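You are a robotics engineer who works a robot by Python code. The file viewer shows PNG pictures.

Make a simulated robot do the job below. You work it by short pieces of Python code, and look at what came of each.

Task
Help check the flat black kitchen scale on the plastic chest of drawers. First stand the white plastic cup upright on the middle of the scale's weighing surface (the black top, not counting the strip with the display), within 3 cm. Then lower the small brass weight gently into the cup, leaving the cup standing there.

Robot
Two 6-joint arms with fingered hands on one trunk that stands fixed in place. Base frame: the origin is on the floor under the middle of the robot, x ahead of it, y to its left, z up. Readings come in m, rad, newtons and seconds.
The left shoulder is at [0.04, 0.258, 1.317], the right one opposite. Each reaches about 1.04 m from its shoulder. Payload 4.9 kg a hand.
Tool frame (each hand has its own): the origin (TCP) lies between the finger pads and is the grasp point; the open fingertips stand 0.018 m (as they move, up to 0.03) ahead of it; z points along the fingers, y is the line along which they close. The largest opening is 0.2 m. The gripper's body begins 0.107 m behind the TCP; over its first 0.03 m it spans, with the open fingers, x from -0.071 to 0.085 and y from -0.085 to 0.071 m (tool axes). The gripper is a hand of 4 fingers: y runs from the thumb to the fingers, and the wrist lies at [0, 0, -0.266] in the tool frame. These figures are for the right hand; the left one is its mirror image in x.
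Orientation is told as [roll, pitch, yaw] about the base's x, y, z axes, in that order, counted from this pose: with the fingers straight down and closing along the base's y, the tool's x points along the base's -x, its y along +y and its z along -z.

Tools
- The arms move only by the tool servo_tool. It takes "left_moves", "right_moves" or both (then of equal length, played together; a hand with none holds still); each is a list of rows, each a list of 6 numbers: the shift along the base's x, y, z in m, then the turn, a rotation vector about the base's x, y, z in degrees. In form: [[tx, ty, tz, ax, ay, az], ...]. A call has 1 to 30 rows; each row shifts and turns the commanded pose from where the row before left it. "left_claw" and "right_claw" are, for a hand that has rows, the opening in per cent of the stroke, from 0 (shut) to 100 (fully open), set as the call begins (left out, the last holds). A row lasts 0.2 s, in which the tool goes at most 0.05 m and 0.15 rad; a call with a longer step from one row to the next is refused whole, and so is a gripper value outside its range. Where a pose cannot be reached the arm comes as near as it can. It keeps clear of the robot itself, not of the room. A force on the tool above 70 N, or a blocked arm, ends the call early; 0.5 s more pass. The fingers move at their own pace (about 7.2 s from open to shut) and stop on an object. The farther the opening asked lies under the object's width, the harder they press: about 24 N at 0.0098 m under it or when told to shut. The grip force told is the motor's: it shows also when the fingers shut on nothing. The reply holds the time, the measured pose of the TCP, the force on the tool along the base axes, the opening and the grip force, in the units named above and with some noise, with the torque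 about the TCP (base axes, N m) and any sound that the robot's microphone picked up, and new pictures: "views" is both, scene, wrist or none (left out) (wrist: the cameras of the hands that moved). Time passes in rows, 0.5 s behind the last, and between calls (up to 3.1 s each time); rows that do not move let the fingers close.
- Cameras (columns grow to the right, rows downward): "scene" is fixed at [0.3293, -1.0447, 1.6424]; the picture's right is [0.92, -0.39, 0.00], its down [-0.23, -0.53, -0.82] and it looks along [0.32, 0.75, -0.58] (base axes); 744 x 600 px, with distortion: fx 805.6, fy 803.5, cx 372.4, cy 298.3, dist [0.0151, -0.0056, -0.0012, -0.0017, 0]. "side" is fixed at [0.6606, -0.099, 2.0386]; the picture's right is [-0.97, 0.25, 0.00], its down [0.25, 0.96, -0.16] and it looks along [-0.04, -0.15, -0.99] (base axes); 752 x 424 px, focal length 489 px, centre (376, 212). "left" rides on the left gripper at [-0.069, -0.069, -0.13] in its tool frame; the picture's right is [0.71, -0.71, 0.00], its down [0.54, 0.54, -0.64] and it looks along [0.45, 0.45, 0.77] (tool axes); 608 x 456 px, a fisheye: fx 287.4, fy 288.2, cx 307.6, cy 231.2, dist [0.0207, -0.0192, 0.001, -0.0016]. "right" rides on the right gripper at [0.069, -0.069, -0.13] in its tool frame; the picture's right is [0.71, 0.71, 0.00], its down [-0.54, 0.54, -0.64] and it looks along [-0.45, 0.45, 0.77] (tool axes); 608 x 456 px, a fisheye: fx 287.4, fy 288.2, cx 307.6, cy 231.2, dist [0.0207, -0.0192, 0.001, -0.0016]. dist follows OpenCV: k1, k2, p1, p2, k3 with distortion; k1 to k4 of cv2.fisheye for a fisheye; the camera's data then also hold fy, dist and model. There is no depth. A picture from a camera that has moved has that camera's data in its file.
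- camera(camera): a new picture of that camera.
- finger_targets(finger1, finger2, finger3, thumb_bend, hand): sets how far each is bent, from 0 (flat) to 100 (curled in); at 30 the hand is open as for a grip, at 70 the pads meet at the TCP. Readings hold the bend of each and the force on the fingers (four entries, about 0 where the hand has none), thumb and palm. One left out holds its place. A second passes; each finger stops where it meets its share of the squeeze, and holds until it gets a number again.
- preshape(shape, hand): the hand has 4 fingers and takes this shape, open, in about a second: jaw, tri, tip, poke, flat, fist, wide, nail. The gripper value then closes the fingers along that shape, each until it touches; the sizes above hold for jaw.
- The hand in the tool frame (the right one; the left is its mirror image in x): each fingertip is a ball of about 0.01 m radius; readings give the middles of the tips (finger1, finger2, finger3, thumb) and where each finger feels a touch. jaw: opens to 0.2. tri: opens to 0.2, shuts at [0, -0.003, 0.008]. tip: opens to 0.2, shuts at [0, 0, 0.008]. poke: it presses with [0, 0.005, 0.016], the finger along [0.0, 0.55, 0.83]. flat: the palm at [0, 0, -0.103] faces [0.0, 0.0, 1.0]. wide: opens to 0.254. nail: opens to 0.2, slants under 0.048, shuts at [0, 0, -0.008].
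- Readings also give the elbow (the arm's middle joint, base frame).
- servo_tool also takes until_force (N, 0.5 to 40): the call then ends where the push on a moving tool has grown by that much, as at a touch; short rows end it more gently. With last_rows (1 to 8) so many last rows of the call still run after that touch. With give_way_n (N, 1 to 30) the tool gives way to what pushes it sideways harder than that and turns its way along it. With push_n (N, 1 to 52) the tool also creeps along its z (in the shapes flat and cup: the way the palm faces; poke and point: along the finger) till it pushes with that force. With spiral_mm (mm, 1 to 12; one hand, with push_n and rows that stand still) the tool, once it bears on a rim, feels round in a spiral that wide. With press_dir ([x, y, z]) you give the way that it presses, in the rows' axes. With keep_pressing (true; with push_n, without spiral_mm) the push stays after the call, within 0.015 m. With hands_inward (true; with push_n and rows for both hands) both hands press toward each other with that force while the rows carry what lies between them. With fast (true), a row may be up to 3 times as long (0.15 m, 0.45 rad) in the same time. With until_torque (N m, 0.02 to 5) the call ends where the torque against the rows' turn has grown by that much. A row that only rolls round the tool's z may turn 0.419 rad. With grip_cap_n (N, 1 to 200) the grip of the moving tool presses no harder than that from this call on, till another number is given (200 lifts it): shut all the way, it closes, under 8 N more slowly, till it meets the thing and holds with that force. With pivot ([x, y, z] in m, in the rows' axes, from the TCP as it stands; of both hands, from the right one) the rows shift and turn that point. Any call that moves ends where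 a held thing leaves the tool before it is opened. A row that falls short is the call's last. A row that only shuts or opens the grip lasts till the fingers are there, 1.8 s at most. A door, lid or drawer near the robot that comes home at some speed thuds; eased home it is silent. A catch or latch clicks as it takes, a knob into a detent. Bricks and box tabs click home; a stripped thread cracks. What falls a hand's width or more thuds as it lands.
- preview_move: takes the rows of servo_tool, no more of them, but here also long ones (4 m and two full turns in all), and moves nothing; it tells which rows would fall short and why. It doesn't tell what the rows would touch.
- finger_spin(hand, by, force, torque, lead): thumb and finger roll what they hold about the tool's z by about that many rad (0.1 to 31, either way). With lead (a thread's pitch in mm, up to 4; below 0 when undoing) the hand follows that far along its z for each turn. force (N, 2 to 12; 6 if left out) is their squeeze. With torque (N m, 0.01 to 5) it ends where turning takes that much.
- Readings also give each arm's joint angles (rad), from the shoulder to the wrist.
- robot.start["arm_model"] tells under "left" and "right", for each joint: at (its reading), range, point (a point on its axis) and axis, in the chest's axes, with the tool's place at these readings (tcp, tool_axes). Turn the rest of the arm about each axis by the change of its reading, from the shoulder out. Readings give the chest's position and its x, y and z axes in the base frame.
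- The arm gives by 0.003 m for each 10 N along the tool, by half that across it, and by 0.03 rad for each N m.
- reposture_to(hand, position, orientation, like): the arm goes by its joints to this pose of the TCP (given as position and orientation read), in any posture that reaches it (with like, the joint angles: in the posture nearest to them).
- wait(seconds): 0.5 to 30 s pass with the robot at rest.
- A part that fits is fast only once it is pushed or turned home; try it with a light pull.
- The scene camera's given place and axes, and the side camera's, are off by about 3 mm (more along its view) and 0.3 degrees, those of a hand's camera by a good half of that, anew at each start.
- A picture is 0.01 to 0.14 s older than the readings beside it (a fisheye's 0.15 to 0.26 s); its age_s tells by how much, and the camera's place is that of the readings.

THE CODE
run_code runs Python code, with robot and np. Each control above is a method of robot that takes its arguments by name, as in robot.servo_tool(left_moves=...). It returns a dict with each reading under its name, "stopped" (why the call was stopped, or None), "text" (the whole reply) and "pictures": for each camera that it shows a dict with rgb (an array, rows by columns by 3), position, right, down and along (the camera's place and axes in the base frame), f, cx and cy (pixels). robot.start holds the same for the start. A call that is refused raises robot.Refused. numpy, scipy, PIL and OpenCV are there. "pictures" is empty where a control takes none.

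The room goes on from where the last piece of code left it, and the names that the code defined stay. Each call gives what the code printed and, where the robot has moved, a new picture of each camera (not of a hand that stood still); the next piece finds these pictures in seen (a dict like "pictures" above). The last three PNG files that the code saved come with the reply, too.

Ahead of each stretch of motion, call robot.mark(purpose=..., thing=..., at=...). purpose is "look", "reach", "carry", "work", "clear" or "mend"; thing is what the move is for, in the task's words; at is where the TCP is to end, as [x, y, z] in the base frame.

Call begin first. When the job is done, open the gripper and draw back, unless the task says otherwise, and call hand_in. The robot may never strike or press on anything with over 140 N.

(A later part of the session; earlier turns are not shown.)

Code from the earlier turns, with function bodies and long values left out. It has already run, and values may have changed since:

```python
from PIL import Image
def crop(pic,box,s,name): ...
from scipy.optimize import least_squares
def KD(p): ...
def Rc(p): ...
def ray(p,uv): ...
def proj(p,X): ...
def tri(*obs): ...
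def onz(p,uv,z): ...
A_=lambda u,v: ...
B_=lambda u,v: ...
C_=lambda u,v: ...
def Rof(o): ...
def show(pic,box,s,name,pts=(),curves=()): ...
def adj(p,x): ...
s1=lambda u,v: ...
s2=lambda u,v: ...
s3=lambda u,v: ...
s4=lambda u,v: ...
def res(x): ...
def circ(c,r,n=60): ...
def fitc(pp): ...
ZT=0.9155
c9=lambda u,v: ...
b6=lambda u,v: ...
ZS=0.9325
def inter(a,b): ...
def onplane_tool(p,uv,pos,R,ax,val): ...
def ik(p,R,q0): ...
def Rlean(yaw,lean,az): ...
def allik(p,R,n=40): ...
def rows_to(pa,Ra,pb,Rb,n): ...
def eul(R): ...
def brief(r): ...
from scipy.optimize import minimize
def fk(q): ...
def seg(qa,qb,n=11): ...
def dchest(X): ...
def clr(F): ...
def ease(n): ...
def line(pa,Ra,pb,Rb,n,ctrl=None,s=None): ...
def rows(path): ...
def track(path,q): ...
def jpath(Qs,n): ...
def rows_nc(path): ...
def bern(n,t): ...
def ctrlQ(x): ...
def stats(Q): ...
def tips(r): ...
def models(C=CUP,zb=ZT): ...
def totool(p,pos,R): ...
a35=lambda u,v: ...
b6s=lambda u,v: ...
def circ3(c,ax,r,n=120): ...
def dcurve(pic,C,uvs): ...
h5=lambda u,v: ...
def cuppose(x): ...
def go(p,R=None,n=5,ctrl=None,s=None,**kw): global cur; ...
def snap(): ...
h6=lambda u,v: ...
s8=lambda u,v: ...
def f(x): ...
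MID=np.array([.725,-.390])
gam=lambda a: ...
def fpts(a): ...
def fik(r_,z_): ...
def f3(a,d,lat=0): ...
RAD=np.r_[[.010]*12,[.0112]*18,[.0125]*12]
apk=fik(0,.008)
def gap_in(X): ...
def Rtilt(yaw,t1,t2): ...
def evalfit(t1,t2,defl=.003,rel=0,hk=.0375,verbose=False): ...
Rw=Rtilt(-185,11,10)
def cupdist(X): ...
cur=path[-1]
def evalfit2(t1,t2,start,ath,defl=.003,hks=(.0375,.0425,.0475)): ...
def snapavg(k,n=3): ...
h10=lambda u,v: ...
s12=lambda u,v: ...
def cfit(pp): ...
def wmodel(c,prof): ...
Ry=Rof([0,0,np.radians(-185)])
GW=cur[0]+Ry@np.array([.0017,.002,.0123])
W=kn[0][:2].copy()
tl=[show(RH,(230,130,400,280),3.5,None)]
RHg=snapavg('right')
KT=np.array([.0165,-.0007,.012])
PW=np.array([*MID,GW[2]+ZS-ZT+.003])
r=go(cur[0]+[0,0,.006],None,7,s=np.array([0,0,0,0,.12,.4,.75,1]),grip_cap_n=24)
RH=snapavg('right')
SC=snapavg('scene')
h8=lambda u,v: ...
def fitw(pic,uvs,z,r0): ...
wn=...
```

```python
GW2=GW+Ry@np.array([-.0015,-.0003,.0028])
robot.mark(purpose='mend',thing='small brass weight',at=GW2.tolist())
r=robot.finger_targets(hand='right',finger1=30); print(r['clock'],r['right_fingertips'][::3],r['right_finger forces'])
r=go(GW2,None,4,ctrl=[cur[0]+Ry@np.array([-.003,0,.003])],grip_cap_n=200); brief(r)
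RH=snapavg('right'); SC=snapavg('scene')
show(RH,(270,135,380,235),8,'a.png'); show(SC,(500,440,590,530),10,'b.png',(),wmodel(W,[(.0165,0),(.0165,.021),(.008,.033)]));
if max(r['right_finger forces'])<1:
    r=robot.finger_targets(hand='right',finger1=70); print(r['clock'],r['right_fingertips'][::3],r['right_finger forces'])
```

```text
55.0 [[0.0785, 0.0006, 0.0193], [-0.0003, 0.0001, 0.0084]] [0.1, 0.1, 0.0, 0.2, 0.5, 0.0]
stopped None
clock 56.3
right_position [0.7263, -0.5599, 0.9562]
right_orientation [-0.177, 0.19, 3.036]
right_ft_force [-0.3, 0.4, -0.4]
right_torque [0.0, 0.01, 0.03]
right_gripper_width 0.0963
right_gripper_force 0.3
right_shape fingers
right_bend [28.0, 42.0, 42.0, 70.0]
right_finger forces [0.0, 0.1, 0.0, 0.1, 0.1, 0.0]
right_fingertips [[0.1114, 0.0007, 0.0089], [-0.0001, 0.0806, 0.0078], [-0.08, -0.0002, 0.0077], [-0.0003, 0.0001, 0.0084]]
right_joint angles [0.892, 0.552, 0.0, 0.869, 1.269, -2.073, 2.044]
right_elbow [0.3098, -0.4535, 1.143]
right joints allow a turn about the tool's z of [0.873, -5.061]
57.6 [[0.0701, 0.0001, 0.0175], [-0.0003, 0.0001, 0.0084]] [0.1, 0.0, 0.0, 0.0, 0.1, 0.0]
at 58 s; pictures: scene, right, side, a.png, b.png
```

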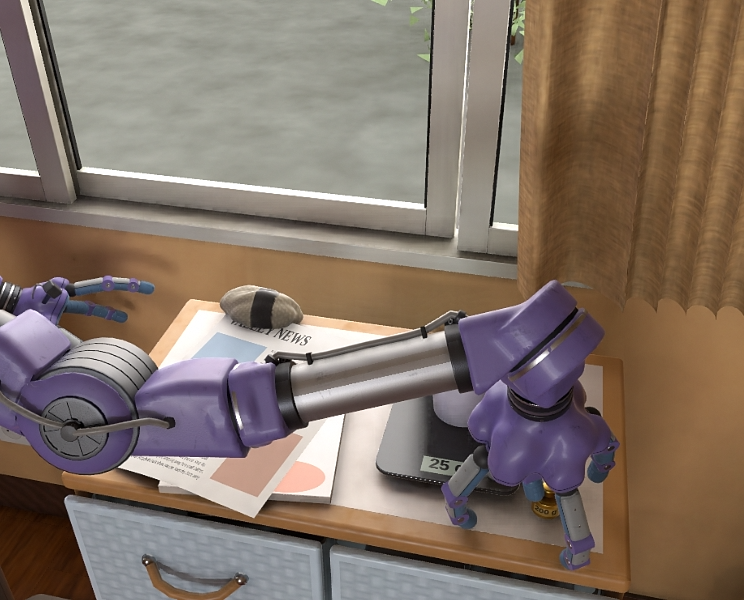

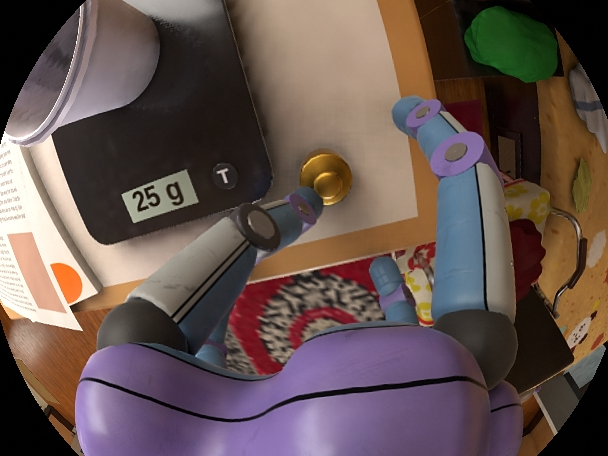

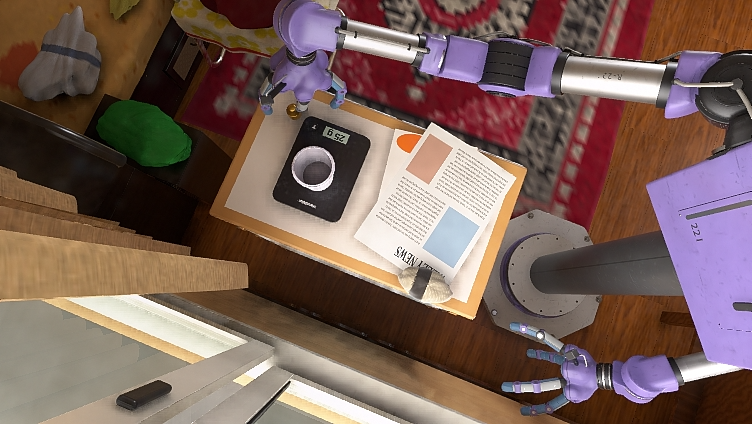

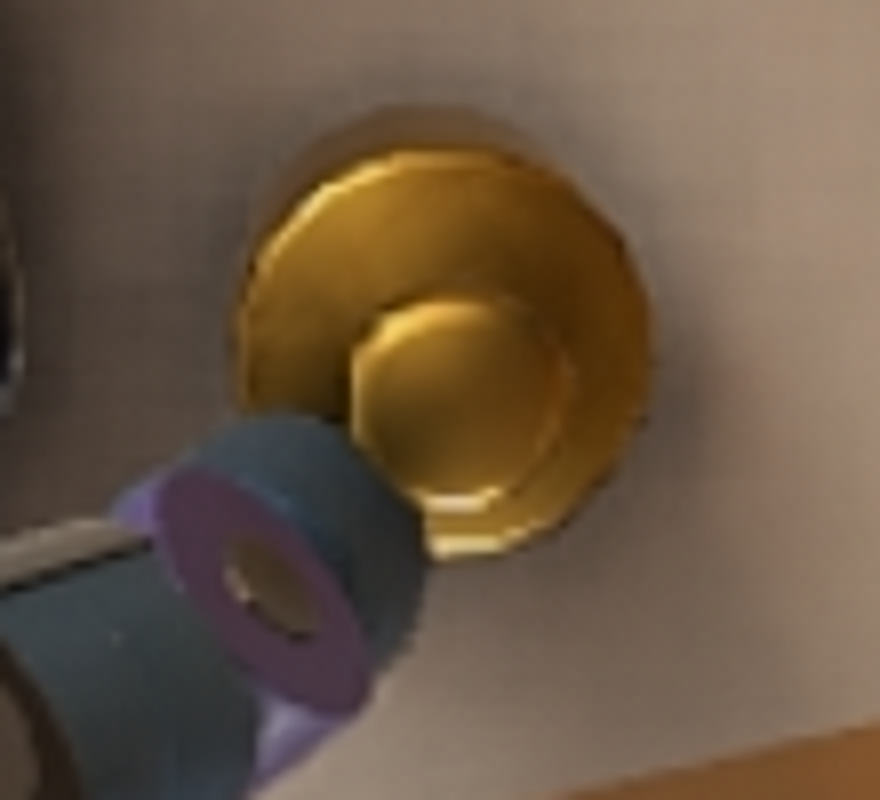

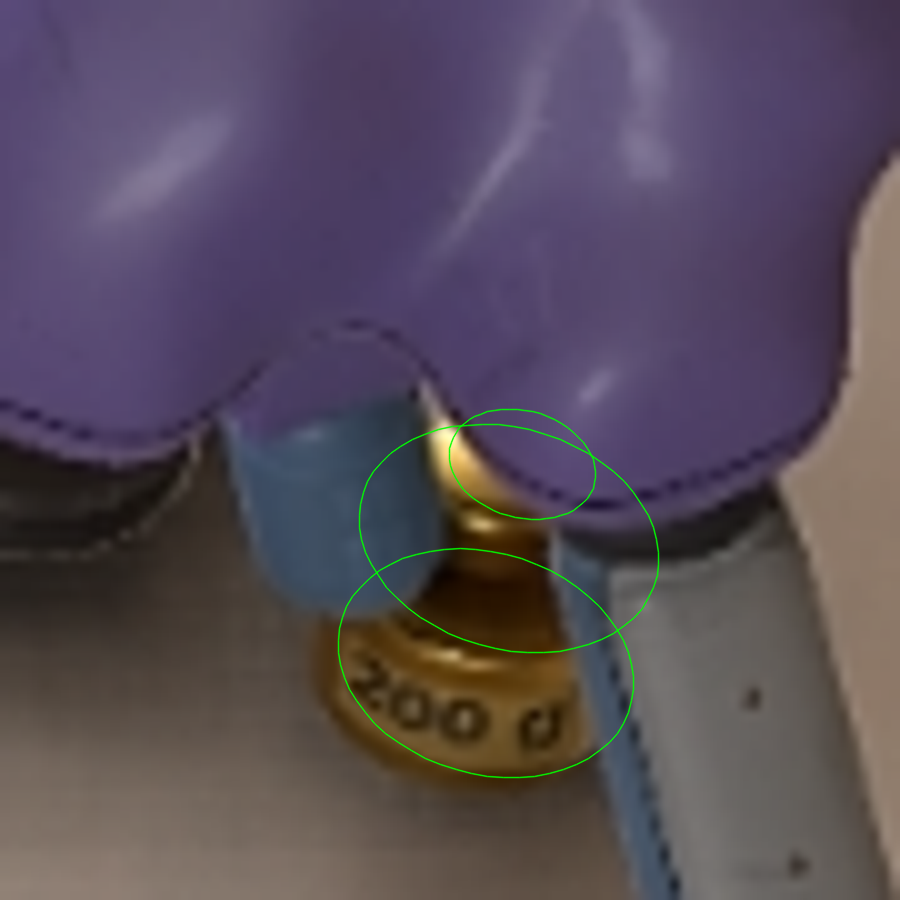

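```python
r=go(cur[0]+[0,0,-.0014],None,1,s=np.array([0,1.])); print(r['clock'],r['right_position'],r['right_fingertips'][::3],r['right_finger forces'])
r=robot.wait(seconds=1.3); brief(r)
RHg=snapavg('right'); SC=snapavg('scene')
show(RHg,(270,135,380,235),8,'a.png'); show(SC,(500,440,590,530),10,'b.png',(),wmodel(W,[(.0165,0),(.0165,.021),(.008,.033)]));
```

```text
58.3 [0.7258, -0.559, 0.9542] [[0.0475, 0.0003, 0.0173], [-0.0003, 0.0001, 0.0084]] [0.1, 0.1, 0.1, 0.0, 4.2, 0.0]
stopped None
clock 59.6
right_position [0.7263, -0.5593, 0.9544]
right_orientation [-0.181, 0.192, 3.034]
right_ft_force [1.2, 0.8, 3.9]
right_torque [0.02, -0.06, 0.0]
right_gripper_width 0.0178
right_gripper_force 5.5
right_shape fingers
right_bend [59.0, 42.0, 42.0, 86.0]
right_finger forces [4.5, 0.0, 0.1, 0.0, 5.6, 0.0]
right_fingertips [[0.032, -0.0006, 0.0162], [-0.0001, 0.0806, 0.0078], [-0.08, -0.0002, 0.0077], [-0.0003, 0.0001, 0.0084]]
right_joint angles [0.892, 0.552, 0.0, 0.869, 1.269, -2.068, 2.042]
right_elbow [0.3098, -0.4535, 1.143]
right_mean force [0.33, 0.68, 4.28]
right_touch [[0.0249, 0.0002, 0.0132], None, None, [0.0062, -0.0007, 0.0174]]
at 60 s; pictures: scene, right, side, a.png, b.png
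```

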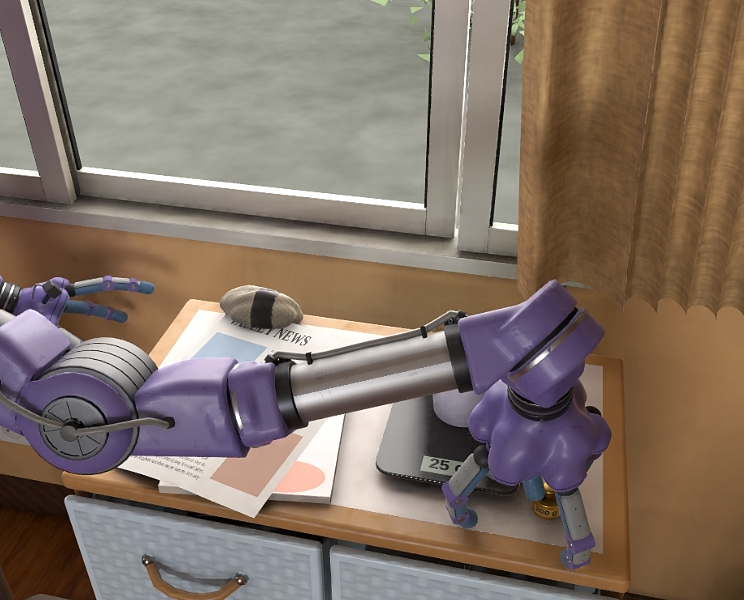

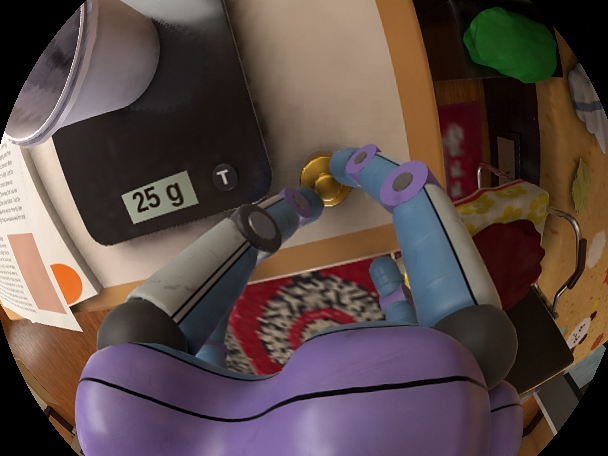

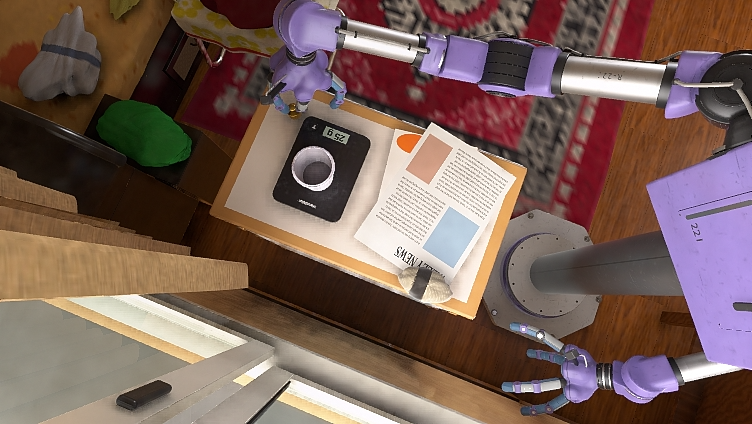

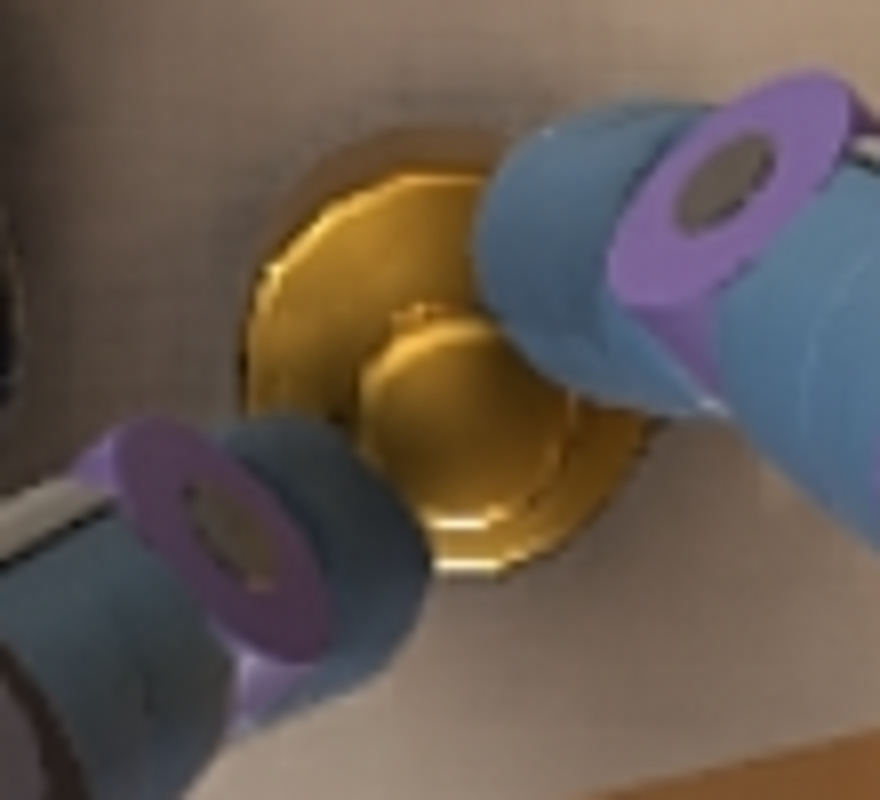

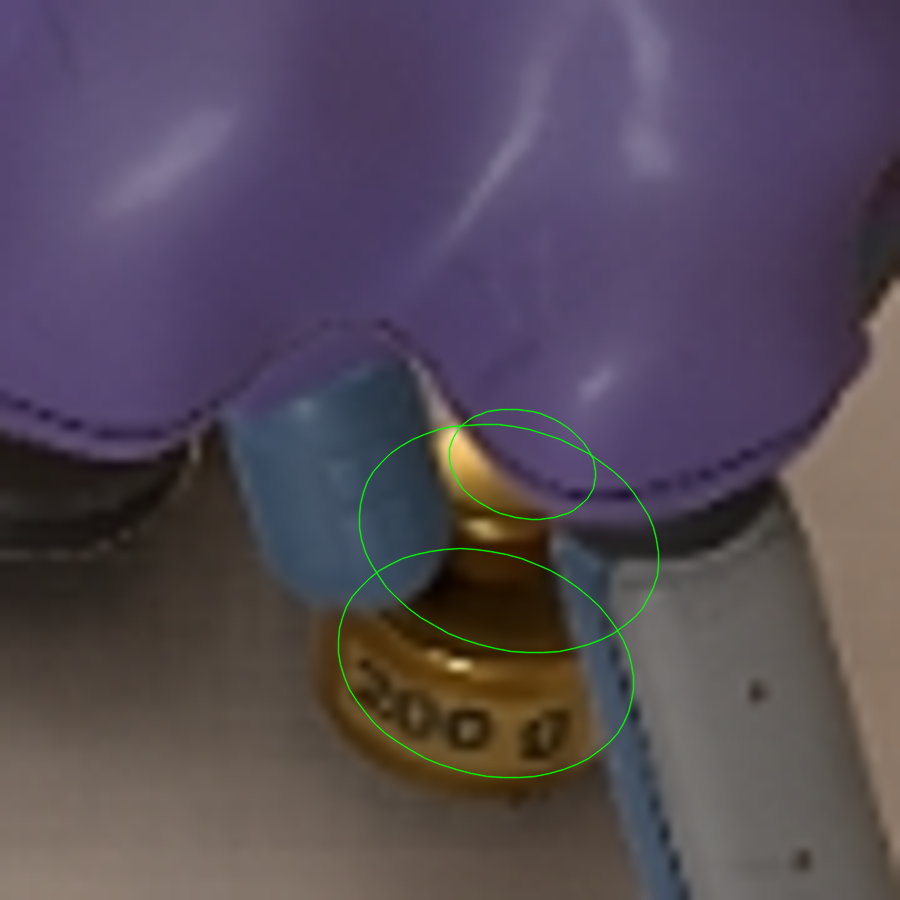

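```python
robot.mark(purpose='carry',thing='small brass weight',at=PW.tolist())
r=go(cur[0]+[0,0,.003],None,2,s=np.array([0,.5,1])); print(r['clock'],r['right_position'],r['right_ft_force'],r['right_fingertips'][::3],r['right_finger forces'],r.get('right_touch'))
r=robot.finger_targets(hand='right',finger1=70); brief(r)
RH=snapavg('right')
Image.fromarray(np.hstack([show(v,(270,135,380,235),8,None) for v in(RHg,RH)])).save('a.png')
```

```text
60.3 [0.7258, -0.5594, 0.9547] [-0.6, 0.7, 0.6] [[0.0312, 0.0006, 0.0153], [-0.0003, 0.0001, 0.0084]] [4.2, 0.0, 0.0, 0.1, 6.0, 0.0] [[0.0242, -0.0008, 0.0126], None, None, [0.0065, 0.0003, 0.0139]]
stopped None
clock 61.1
right_position [0.7265, -0.5594, 0.9566]
right_orientation [-0.179, 0.187, 3.036]
right_ft_force [1.1, -0.5, 1.3]
right_torque [-0.01, -0.02, 0.03]
right_gripper_width 0.0167
right_gripper_force 5.6
right_shape fingers
right_bend [59.0, 42.0, 42.0, 86.0]
right_finger forces [5.8, 0.1, 0.1, 0.1, 6.1, 0.0]
right_fingertips [[0.031, 0.0001, 0.0154], [-0.0001, 0.0806, 0.0078], [-0.08, -0.0002, 0.0077], [-0.0003, 0.0001, 0.0084]]
right_joint angles [0.895, 0.552, 0.0, 0.867, 1.269, -2.075, 2.046]
right_elbow [0.31, -0.4545, 1.1459]
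right_mean force [0.27, -0.08, -0.21]
right_touch [[0.0242, -0.0013, 0.0129], None, None, [0.007, 0.0003, 0.0107]]
at 61 s; pictures: scene, side, a.png
```

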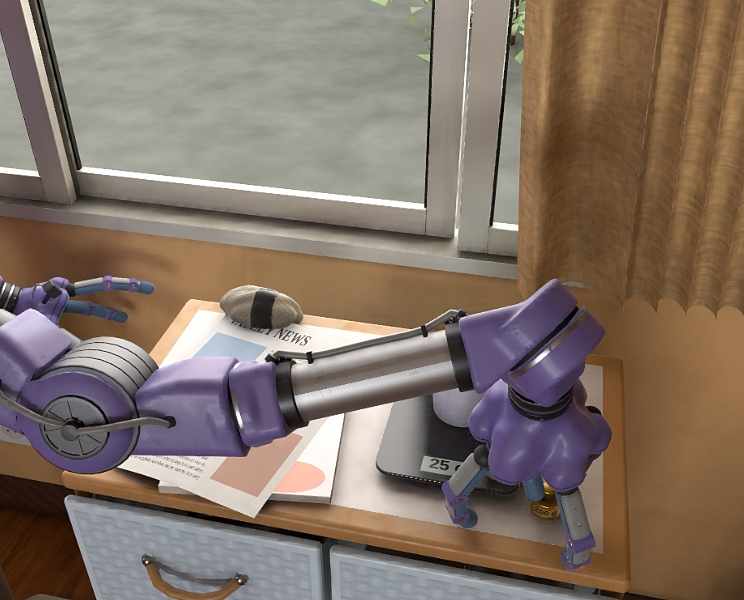

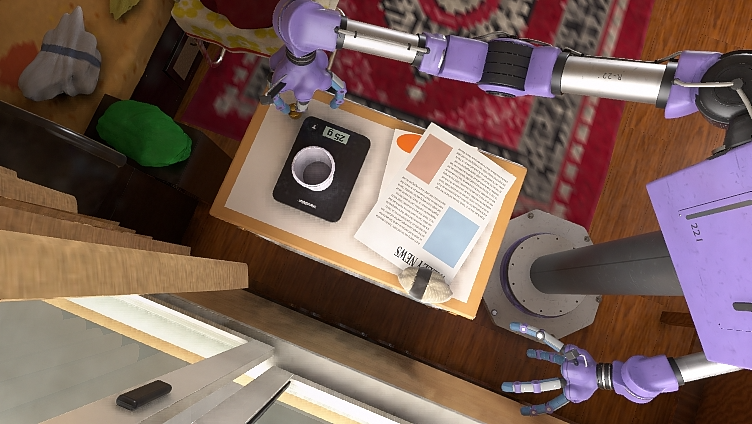

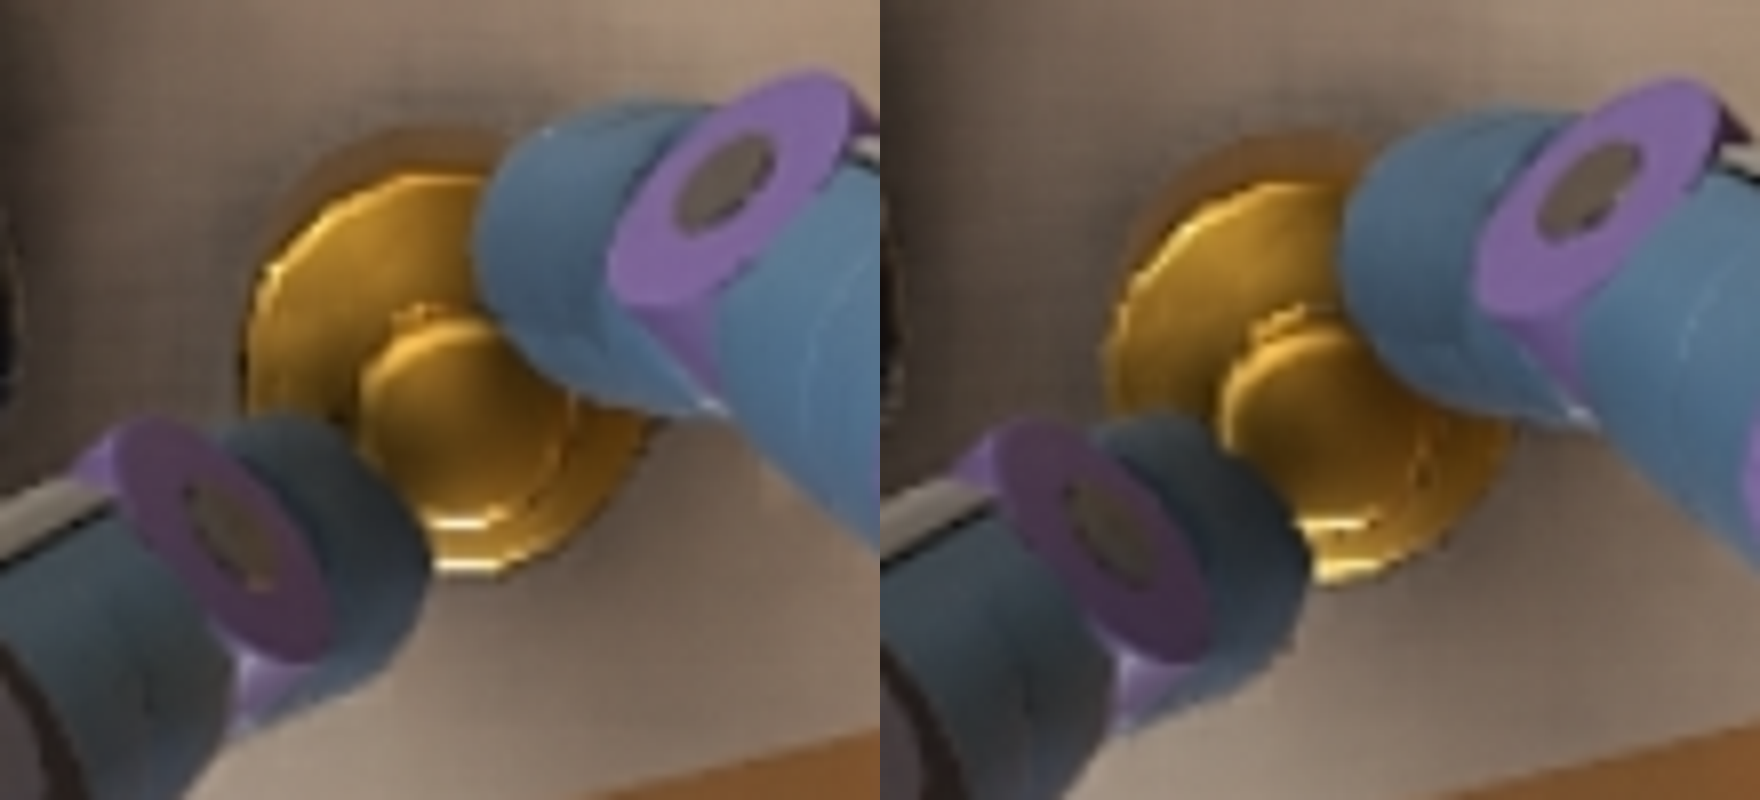

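```python
RHg=RH; ZP=cur[0][2]
r=go(cur[0]+[0,0,.008],None,4); print(r['clock'],r['right_position'],r['right_ft_force'],r['right_fingertips'][::3],r['right_finger forces'],r.get('right_touch'))
RH1=snapavg('right')
r=robot.wait(seconds=1.0); brief(r)
RH=snapavg('right'); SC=snapavg('scene')
Image.fromarray(np.hstack([show(v,(285,140,365,220),7,None) for v in(RHg,RH1,RH)])).save('a.png'); show(SC,(500,440,590,530),10,'b.png',(),wmodel(W,[(.0165,0),(.0165,.021),(.008,.033)]));
```

```text
62.2 [0.7272, -0.5604, 0.9663] [0.5, -0.1, -2.0] [[0.031, 0.0001, 0.0154], [-0.0003, 0.0001, 0.0084]] [5.8, 0.1, 0.0, 0.0, 6.1, 0.0] [[0.0243, -0.0007, 0.0131], None, None, [0.0059, -0.0001, 0.0085]]
stopped None
clock 63.2
right_position [0.7272, -0.56, 0.9663]
right_orientation [-0.177, 0.188, 3.035]
right_ft_force [0.1, -0.3, -2.4]
right_torque [0.03, 0.04, 0.0]
right_gripper_width 0.0167
right_gripper_force 6.1
right_shape fingers
right_bend [59.0, 42.0, 42.0, 86.0]
right_finger forces [5.8, 0.1, 0.0, 0.1, 6.0, 0.0]
right_fingertips [[0.031, 0.0001, 0.0154], [-0.0001, 0.0806, 0.0078], [-0.08, -0.0002, 0.0077], [-0.0003, 0.0001, 0.0084]]
right_joint angles [0.908, 0.552, 0.0, 0.869, 1.278, -2.098, 2.059]
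right_elbow [0.3156, -0.4526, 1.147]
right_mean force [-0.18, 0.0, -2.12]
right_touch [[0.0242, -0.0017, 0.0125], None, None, [0.0068, -0.0007, 0.0092]]
at 63 s; pictures: scene, right, side, a.png, b.png
```

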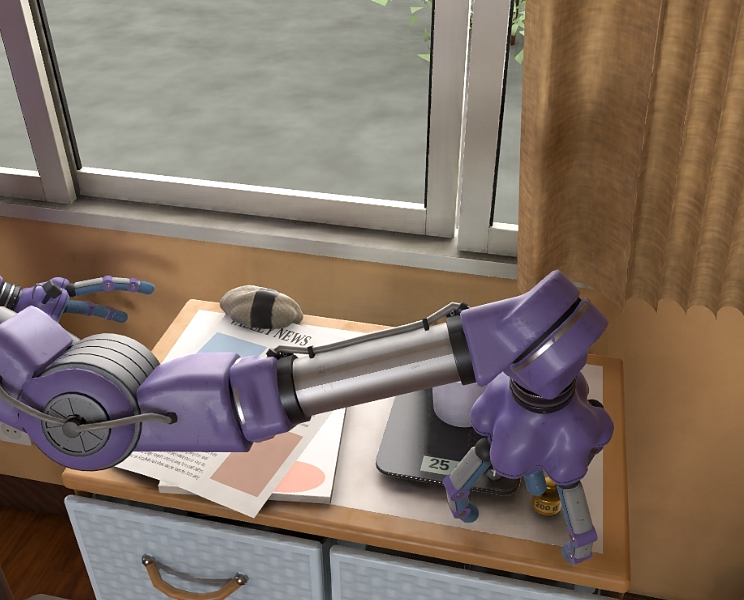

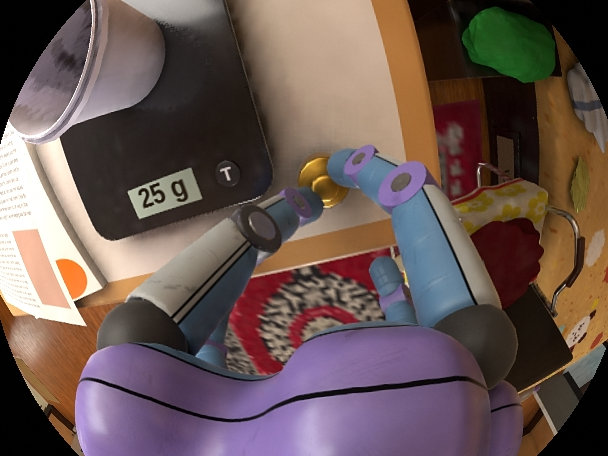

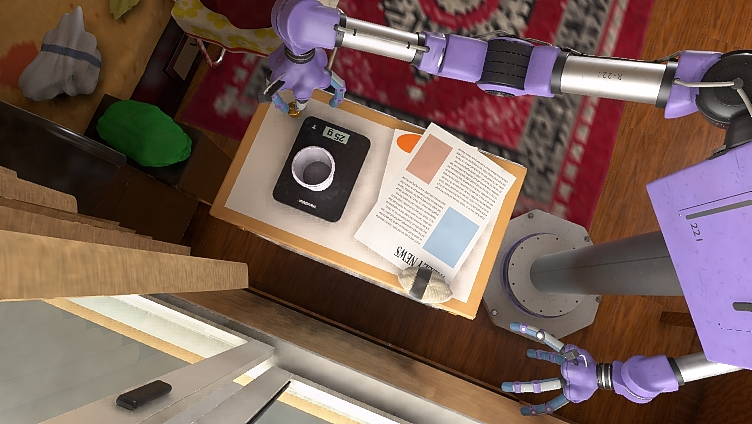

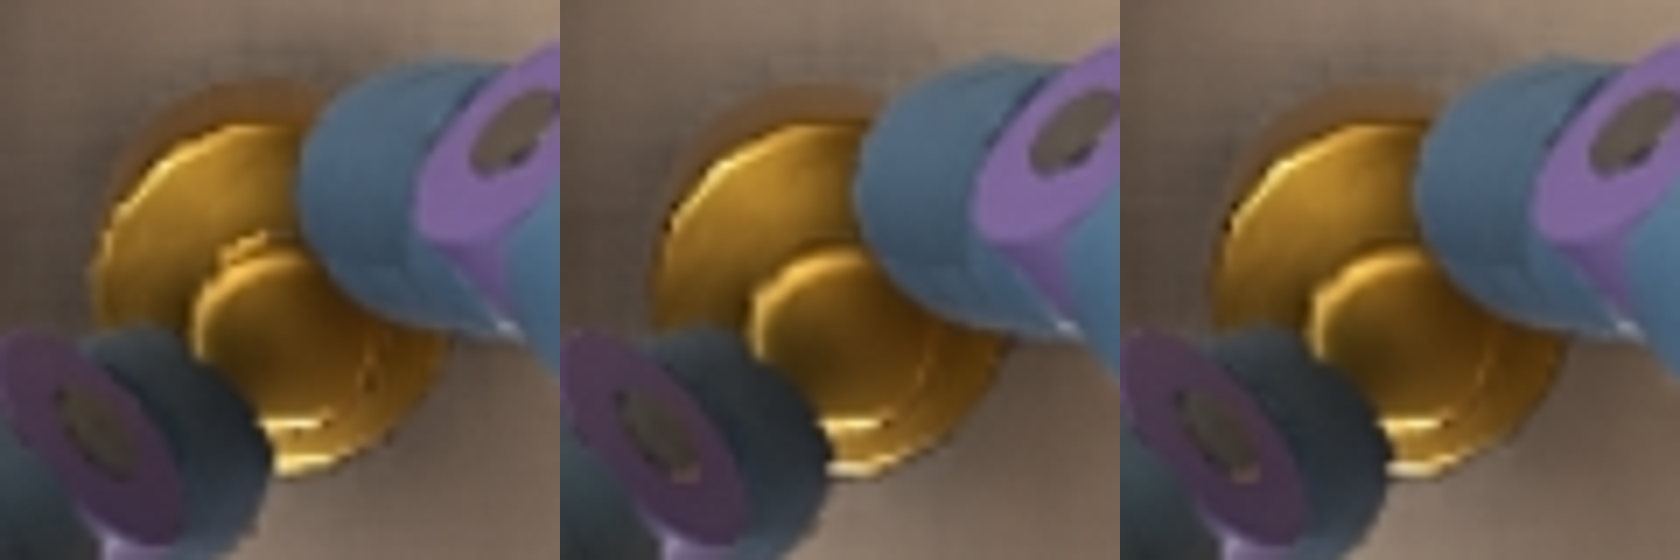

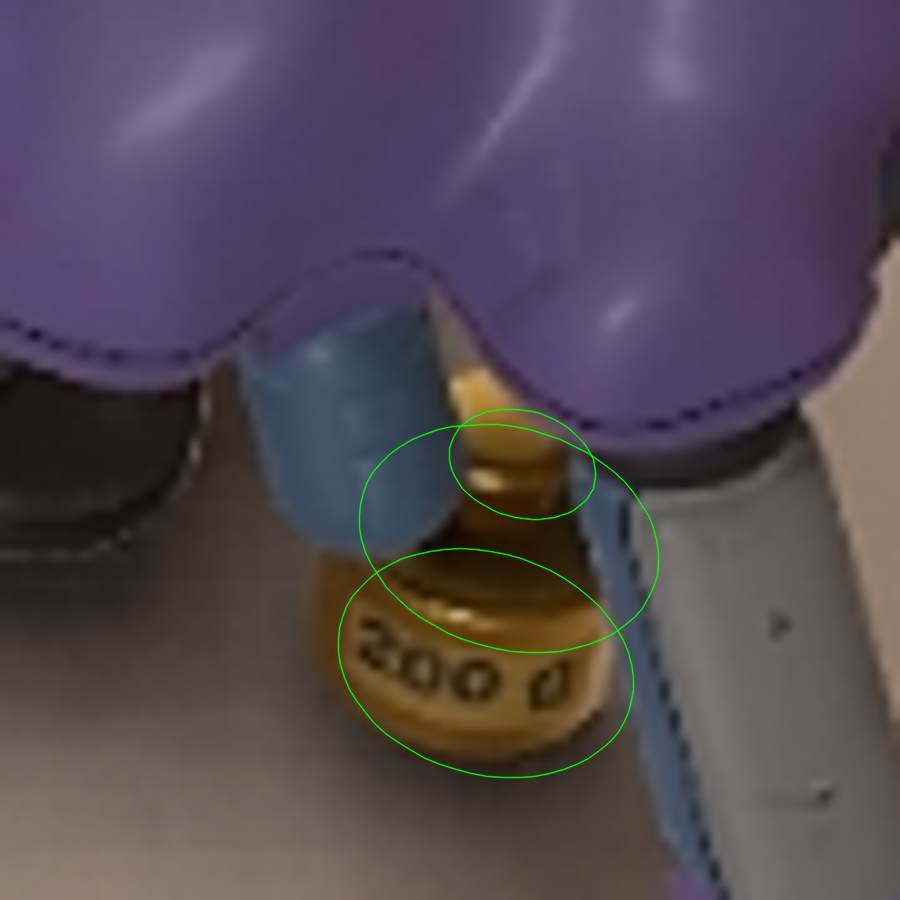

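```python
PW[2]=.9565+ZS-ZT+.003; print(PW)
tgt=np.array([PW[0],PW[1],1.064])
ctrl=[cur[0]+[0,0,.09],cur[0]+[0,.0,.135],tgt+[0,-.04,.022],tgt+[0,0,.022]]
path=line(*cur,tgt,cur[1],30,ctrl)
# even speed along the curve
dense=line(*cur,tgt,cur[1],200,ctrl,s=np.linspace(0,1,201)); L=np.r_[0,np.cumsum(np.linalg.norm(np.diff([p for p,_ in dense],axis=0),axis=1))]
s_=np.interp(ease(30)*L[-1],L,np.linspace(0,1,201)); path=line(*cur,tgt,cur[1],30,ctrl,s=s_)
WB=circ(Rw@KT*[1,1,0]+[0,0,-.041],.0165,20)
print(L[-1],np.array([cupdist(p+WB).min() for p,_ in path]))
Q,e=track(path,r['right_joint angles']); print(Q[::3],e)
t=robot.preview_move(right_moves=rows(path))['text']; print(t); assert 'every row' in t and Q[:,5].min()>-2.82 and Q[:,6].max()<2.95
robot.mark(purpose='carry',thing='small brass weight',at=PW.tolist())
r=robot.servo_tool(right_moves=rows(path)); cur=path[-1]; brief(r); print(cur[0])
RH=snapavg('right'); SC=snapavg('scene')
show(RH,(210,70,440,290),6,'a.png',(),models(MID,ZS)[:3]); show(SC,(390,260,560,440),7,'b.png',(),models(MID,ZS)[:3]);
```

```text
[ 0.703  -0.3956  0.9765]
0.25703737213353933 [0.1182 0.1182 0.118  0.1176 0.1172 0.1165 0.1156 0.1142 0.1121 0.1091 0.105  0.0954 0.0889 0.081  0.0724 0.0636 0.0546 0.046  0.0381 0.0318 0.028
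 0.0275 0.0269 0.0256 0.0237 0.0212 0.0181 0.0145 0.011  0.0088 0.008 ]
[[ 0.8997  0.5529  0.      0.877   1.2774 -2.0909  2.0573]
 [ 0.9061  0.5547  0.      0.8836  1.2877 -2.1095  2.0713]
 [ 0.9266  0.5591  0.      0.9016  1.319  -2.1656  2.1139]
 [ 0.9578  0.5621  0.      0.9349  1.3749 -2.2613  2.1932]
 [ 0.9713  0.5554  0.      1.0004  1.4548 -2.378   2.3126]
 [ 0.9536  0.5349  0.      1.0992  1.5495 -2.4969  2.4636]
 [ 0.9222  0.5033  0.      1.1982  1.6325 -2.5985  2.6107]
 [ 0.8894  0.4629  0.      1.2848  1.6958 -2.6845  2.7424]
 [ 0.8576  0.4166  0.      1.3538  1.7298 -2.7472  2.8443]
 [ 0.8319  0.3873  0.      1.3857  1.7095 -2.7446  2.8617]
 [ 0.8204  0.3841  0.      1.3887  1.683  -2.7173  2.8379]] 3.478100904848647e-08
every row is in reach
right fingertips at the last pose, as now bent (base frame): [[0.736, -0.397, 1.056], [0.699, -0.474, 1.043], [0.627, -0.387, 1.042], [0.705, -0.395, 1.057]]
stopped None
clock 69.5
right_position [0.7034, -0.3965, 1.0645]
right_orientation [-0.177, 0.188, 3.035]
right_ft_force [0.3, -0.9, -1.4]
right_torque [-0.01, 0.04, 0.01]
right_gripper_width 0.0167
right_gripper_force 5.5
right_shape fingers
right_bend [59.0, 42.0, 42.0, 86.0]
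right_finger forces [5.7, 0.1, 0.0, 0.1, 6.0, 0.1]
right_fingertips [[0.031, 0.0001, 0.0154], [-0.0001, 0.0806, 0.0078], [-0.08, -0.0002, 0.0077], [-0.0003, 0.0001, 0.0084]]
right_joint angles [0.822, 0.384, 0.0, 1.386, 1.693, -2.726, 2.847]
right_elbow [0.3163, -0.3987, 1.1047]
right_touch [[0.0241, -0.0004, 0.0126], None, None, [0.0075, 0.0006, 0.009]]
right joints allow a turn about the tool's z of [0.175, -5.76]
[ 0.703  -0.3956  1.064 ]
at 70 s; pictures: scene, right, side, a.png, b.png
```

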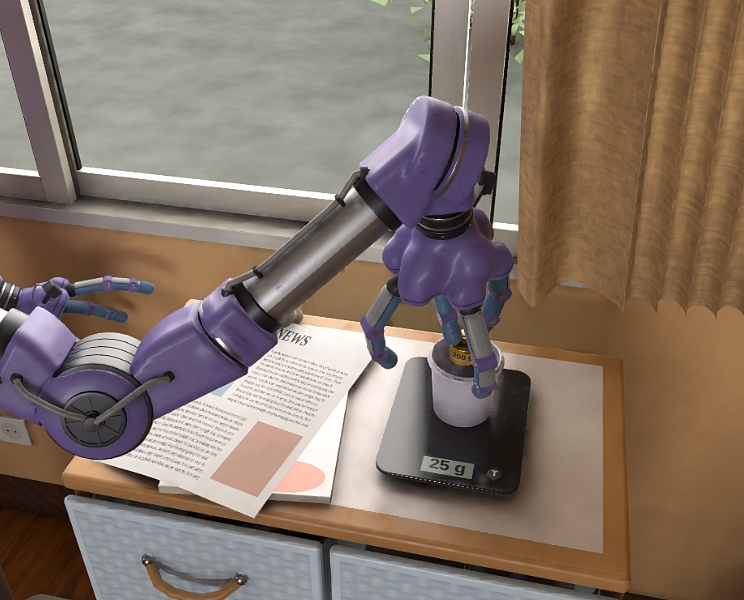

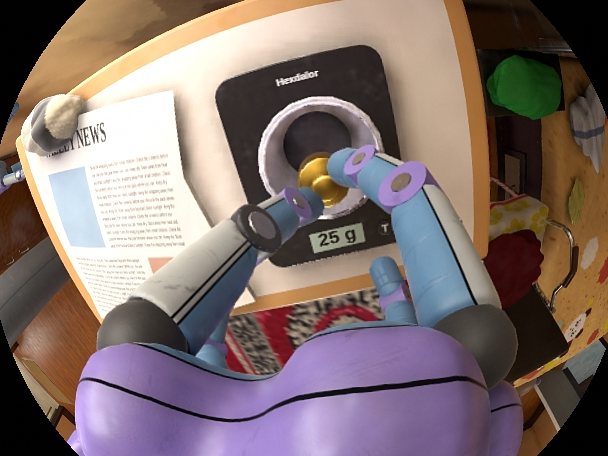

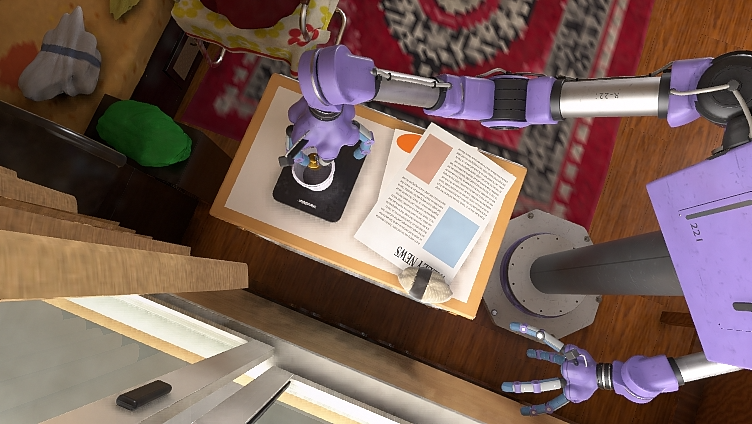

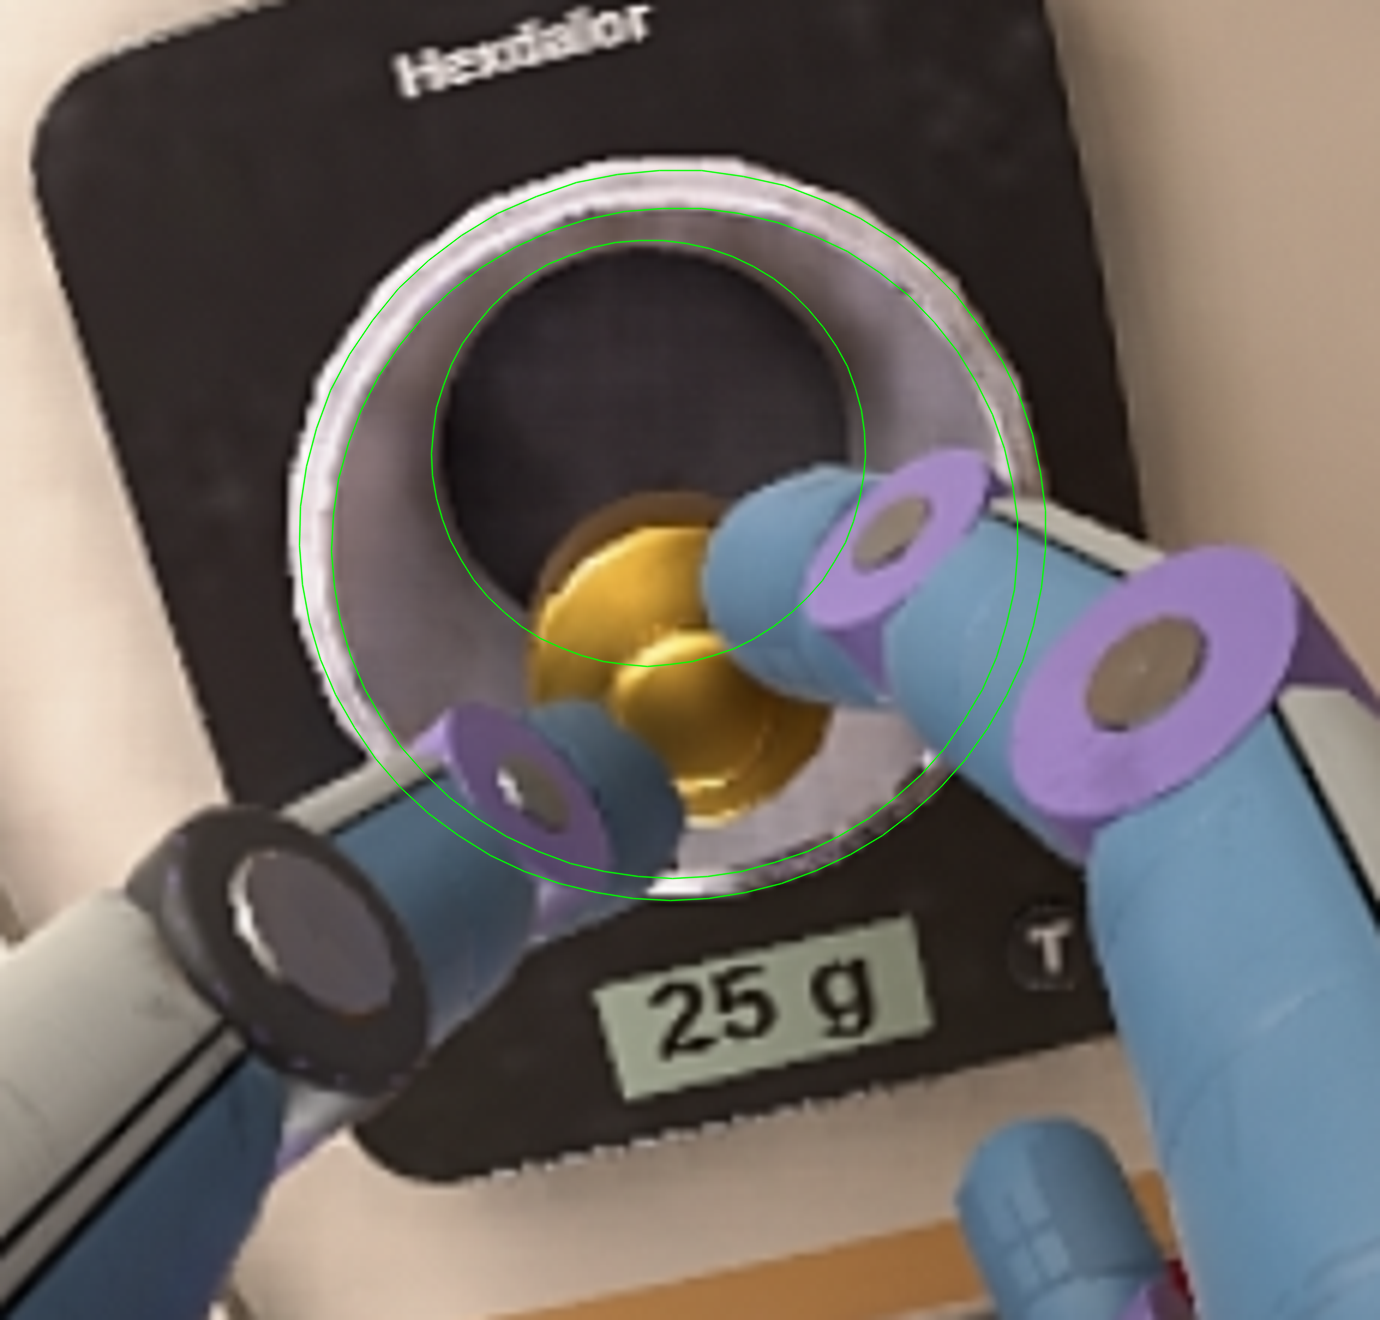

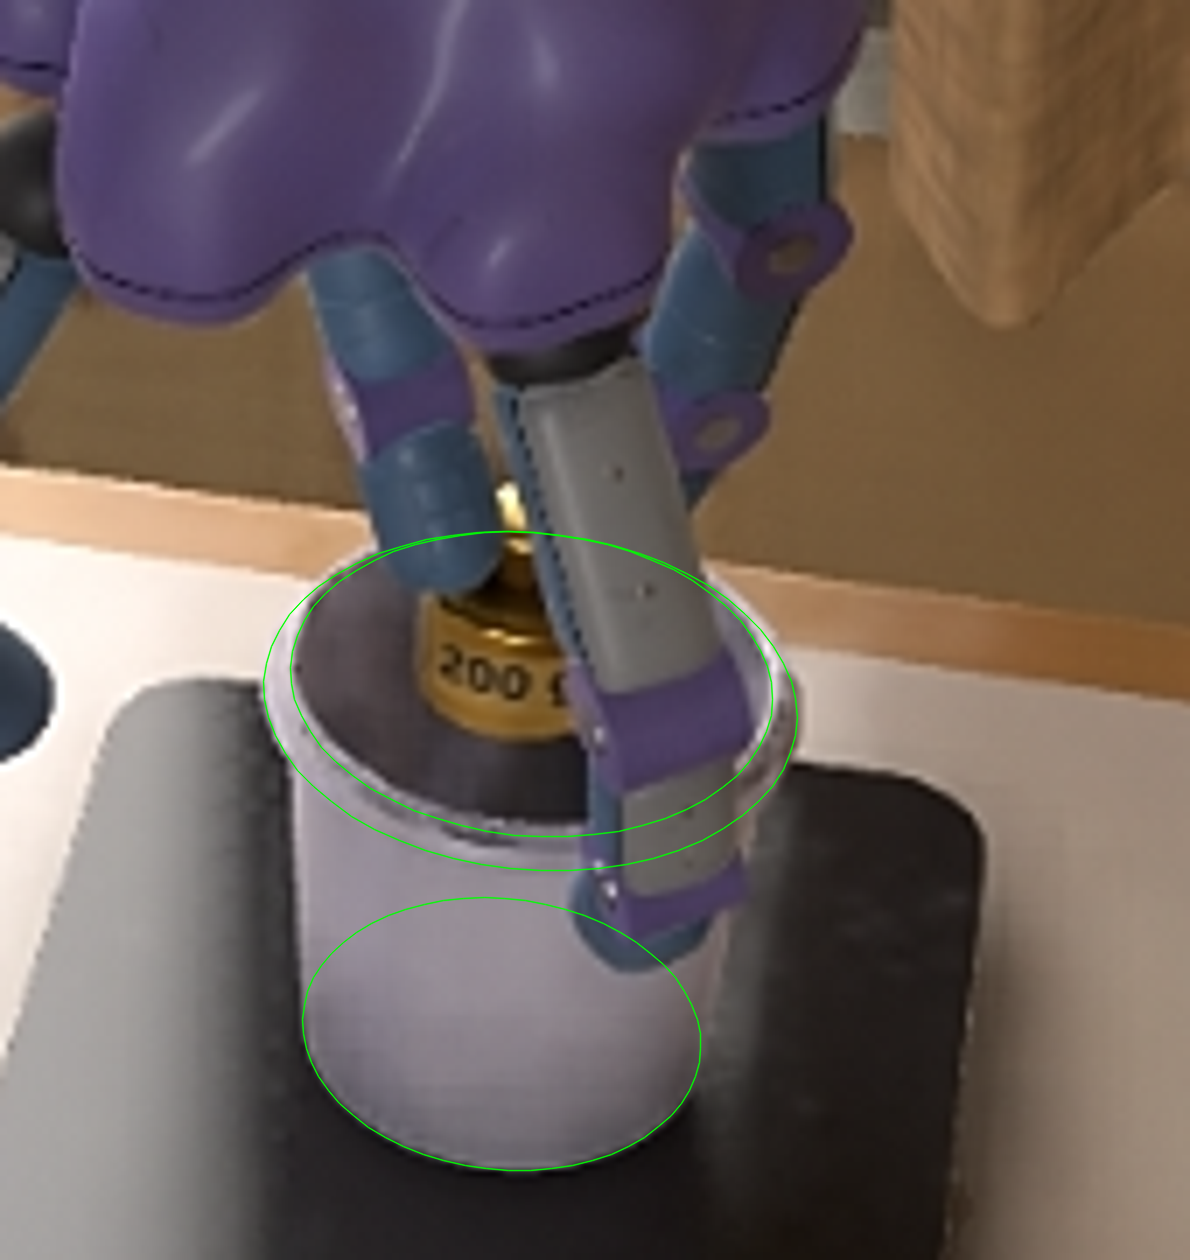

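```python
h6b=lambda u,v:np.array((210+u/6,70+v/6))
rim=[h6b(*p) for p in[(333,540),(355,420),(420,315),(520,238),(660,208),(790,224),(900,283),(965,360),(995,440),(350,660),(385,735),(690,877)]]
s7=lambda u,v:np.array((390+u/7,260+v/7))
rims=[s7(*p) for p in[(295,650),(320,595),(305,715),(370,780),(460,818),(560,830),(770,700),(755,640)]]
def f(x):
    top=circ([x[0],x[1],x[2]],x[3],120); return np.r_[dcurve(RH,top,rim),dcurve(SC,top,rims)]
s=least_squares(f,[*MID,1.015,.041],x_scale=.001); print(s.x,np.round(s.fun,1))
s1_=least_squares(lambda x:dcurve(RH,circ([x[0],x[1],1.0155],x[2],120),rim),[*MID,.041],x_scale=.001); print(s1_.x); CC=s1_.x[:2]
fl=[h6b(*p) for p in[(443,450),(470,350),(550,272),(650,247),(750,270),(820,335),(850,430),(470,545),(520,610)]]
for z in(.935,.94): print('floor',least_squares(lambda x:dcurve(RH,circ([x[0],x[1],z],x[2],120),fl),[*MID,.034],x_scale=.001).x)
RN=Rof(r['right_orientation']); pN=np.array(r['right_position'])
obs=dict(tt=h10(555,745),td=h6b(532,790),tp=h6b(315,932),ft=h6b(822,583),fd=h6b(893,532),fp=h6b(1146,673))
def mdl(x):
    T=fpts(x[3:6]); F=fpts(x[6:9]); o=pN+x[:3]
    return dict(tt=o+RN@[0,-T[3,0],T[3,1]],td=o+RN@[x[9],-T[2,0],T[2,1]],tp=o+RN@[x[10],-T[1,0],T[1,1]],ft=o+RN@[F[3,0],0,F[3,1]],fd=o+RN@[F[2,0],-x[9]+.001,F[2,1]],fp=o+RN@[F[1,0],-x[10]+.001,F[1,1]]),T,F
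def f(x):
    m,T,F=mdl(x); return np.r_[np.concatenate([proj(RH,m[k])[0]-obs[k] for k in obs]),(T[3]-[0,.008])/.001,(F[3]-[.031,.0152])/.001,x[:3]/.003,(x[9]-.012)/.001,(x[10]-.013)/.001]
s=least_squares(f,np.r_[0,0,0,apk,fik(.031,.015),.012,.013],x_scale=[.001]*3+[.03]*6+[.001]*2); print(s.x[:3],np.degrees(s.x[3:9]),s.x[9:],np.round(s.fun,1)); XM=s.x
o=pN+XM[:3]; Th=o+f3(XM[3:6],(0,-1))@RN.T; F1=o+f3(XM[6:9],(1,0))@RN.T
for dz in(.07,.075,.08,.085,.0875):
    def cl(d): return [(gap_in(X+[d[0]-CC[0],d[1]-CC[1],-dz-.933])-RAD).min() for X in(Th,F1)]
    s=minimize(lambda d:-min(cl(d)),[0,0],method='Nelder-Mead',options=dict(xatol=1e-5,fatol=1e-7,initial_simplex=[[0,0],[.003,0],[0,-.003]]))
    print(dz,np.array(cl([0,0])),s.x,-s.fun)
```

```text
[ 0.7251 -0.3895  1.016   0.0413] [-0.6 -0.3  0.1  0.5 -0.4  0.1  0.7  0.3 -0.9  0.1  0.8  0.2 -0.5 -0.2 -0.1 -0.1 -0.   0.1 -0.1 -0.2]
[ 0.725  -0.3897  0.0415]
floor [ 0.7258 -0.3892  0.0338]
floor [ 0.7263 -0.3886  0.0332]
[-0.0012  0.0034  0.002 ] [16.6241 10.4064  5.8637 -3.065  21.4652 11.0261] [0.0113 0.0128] [ 0.1  0.7  0.6 -0.5  0.1 -0.2 -1.1 -0.1  0.3  0.2  0.   0.   0.6  1.   1.2 -0.  -0.4  1.1  0.7 -0.7 -0.2]
0.07 [0.0018 0.0063] [ 0.0023 -0.0007] 0.0040046041583115845
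0.075 [0.0004 0.0054] [ 0.0024 -0.001 ] 0.0028434660123389677
0.08 [-0.001   0.0044] [ 0.0025 -0.0013] 0.0016628535551068985
0.085 [-0.0024  0.0035] [ 0.0026 -0.0016] 0.0004651937648939789
0.0875 [-0.0032  0.003 ] [ 0.0026 -0.0019] -0.0001396294124797054
at 70 s; pictures: none, as the robot has not moved
```

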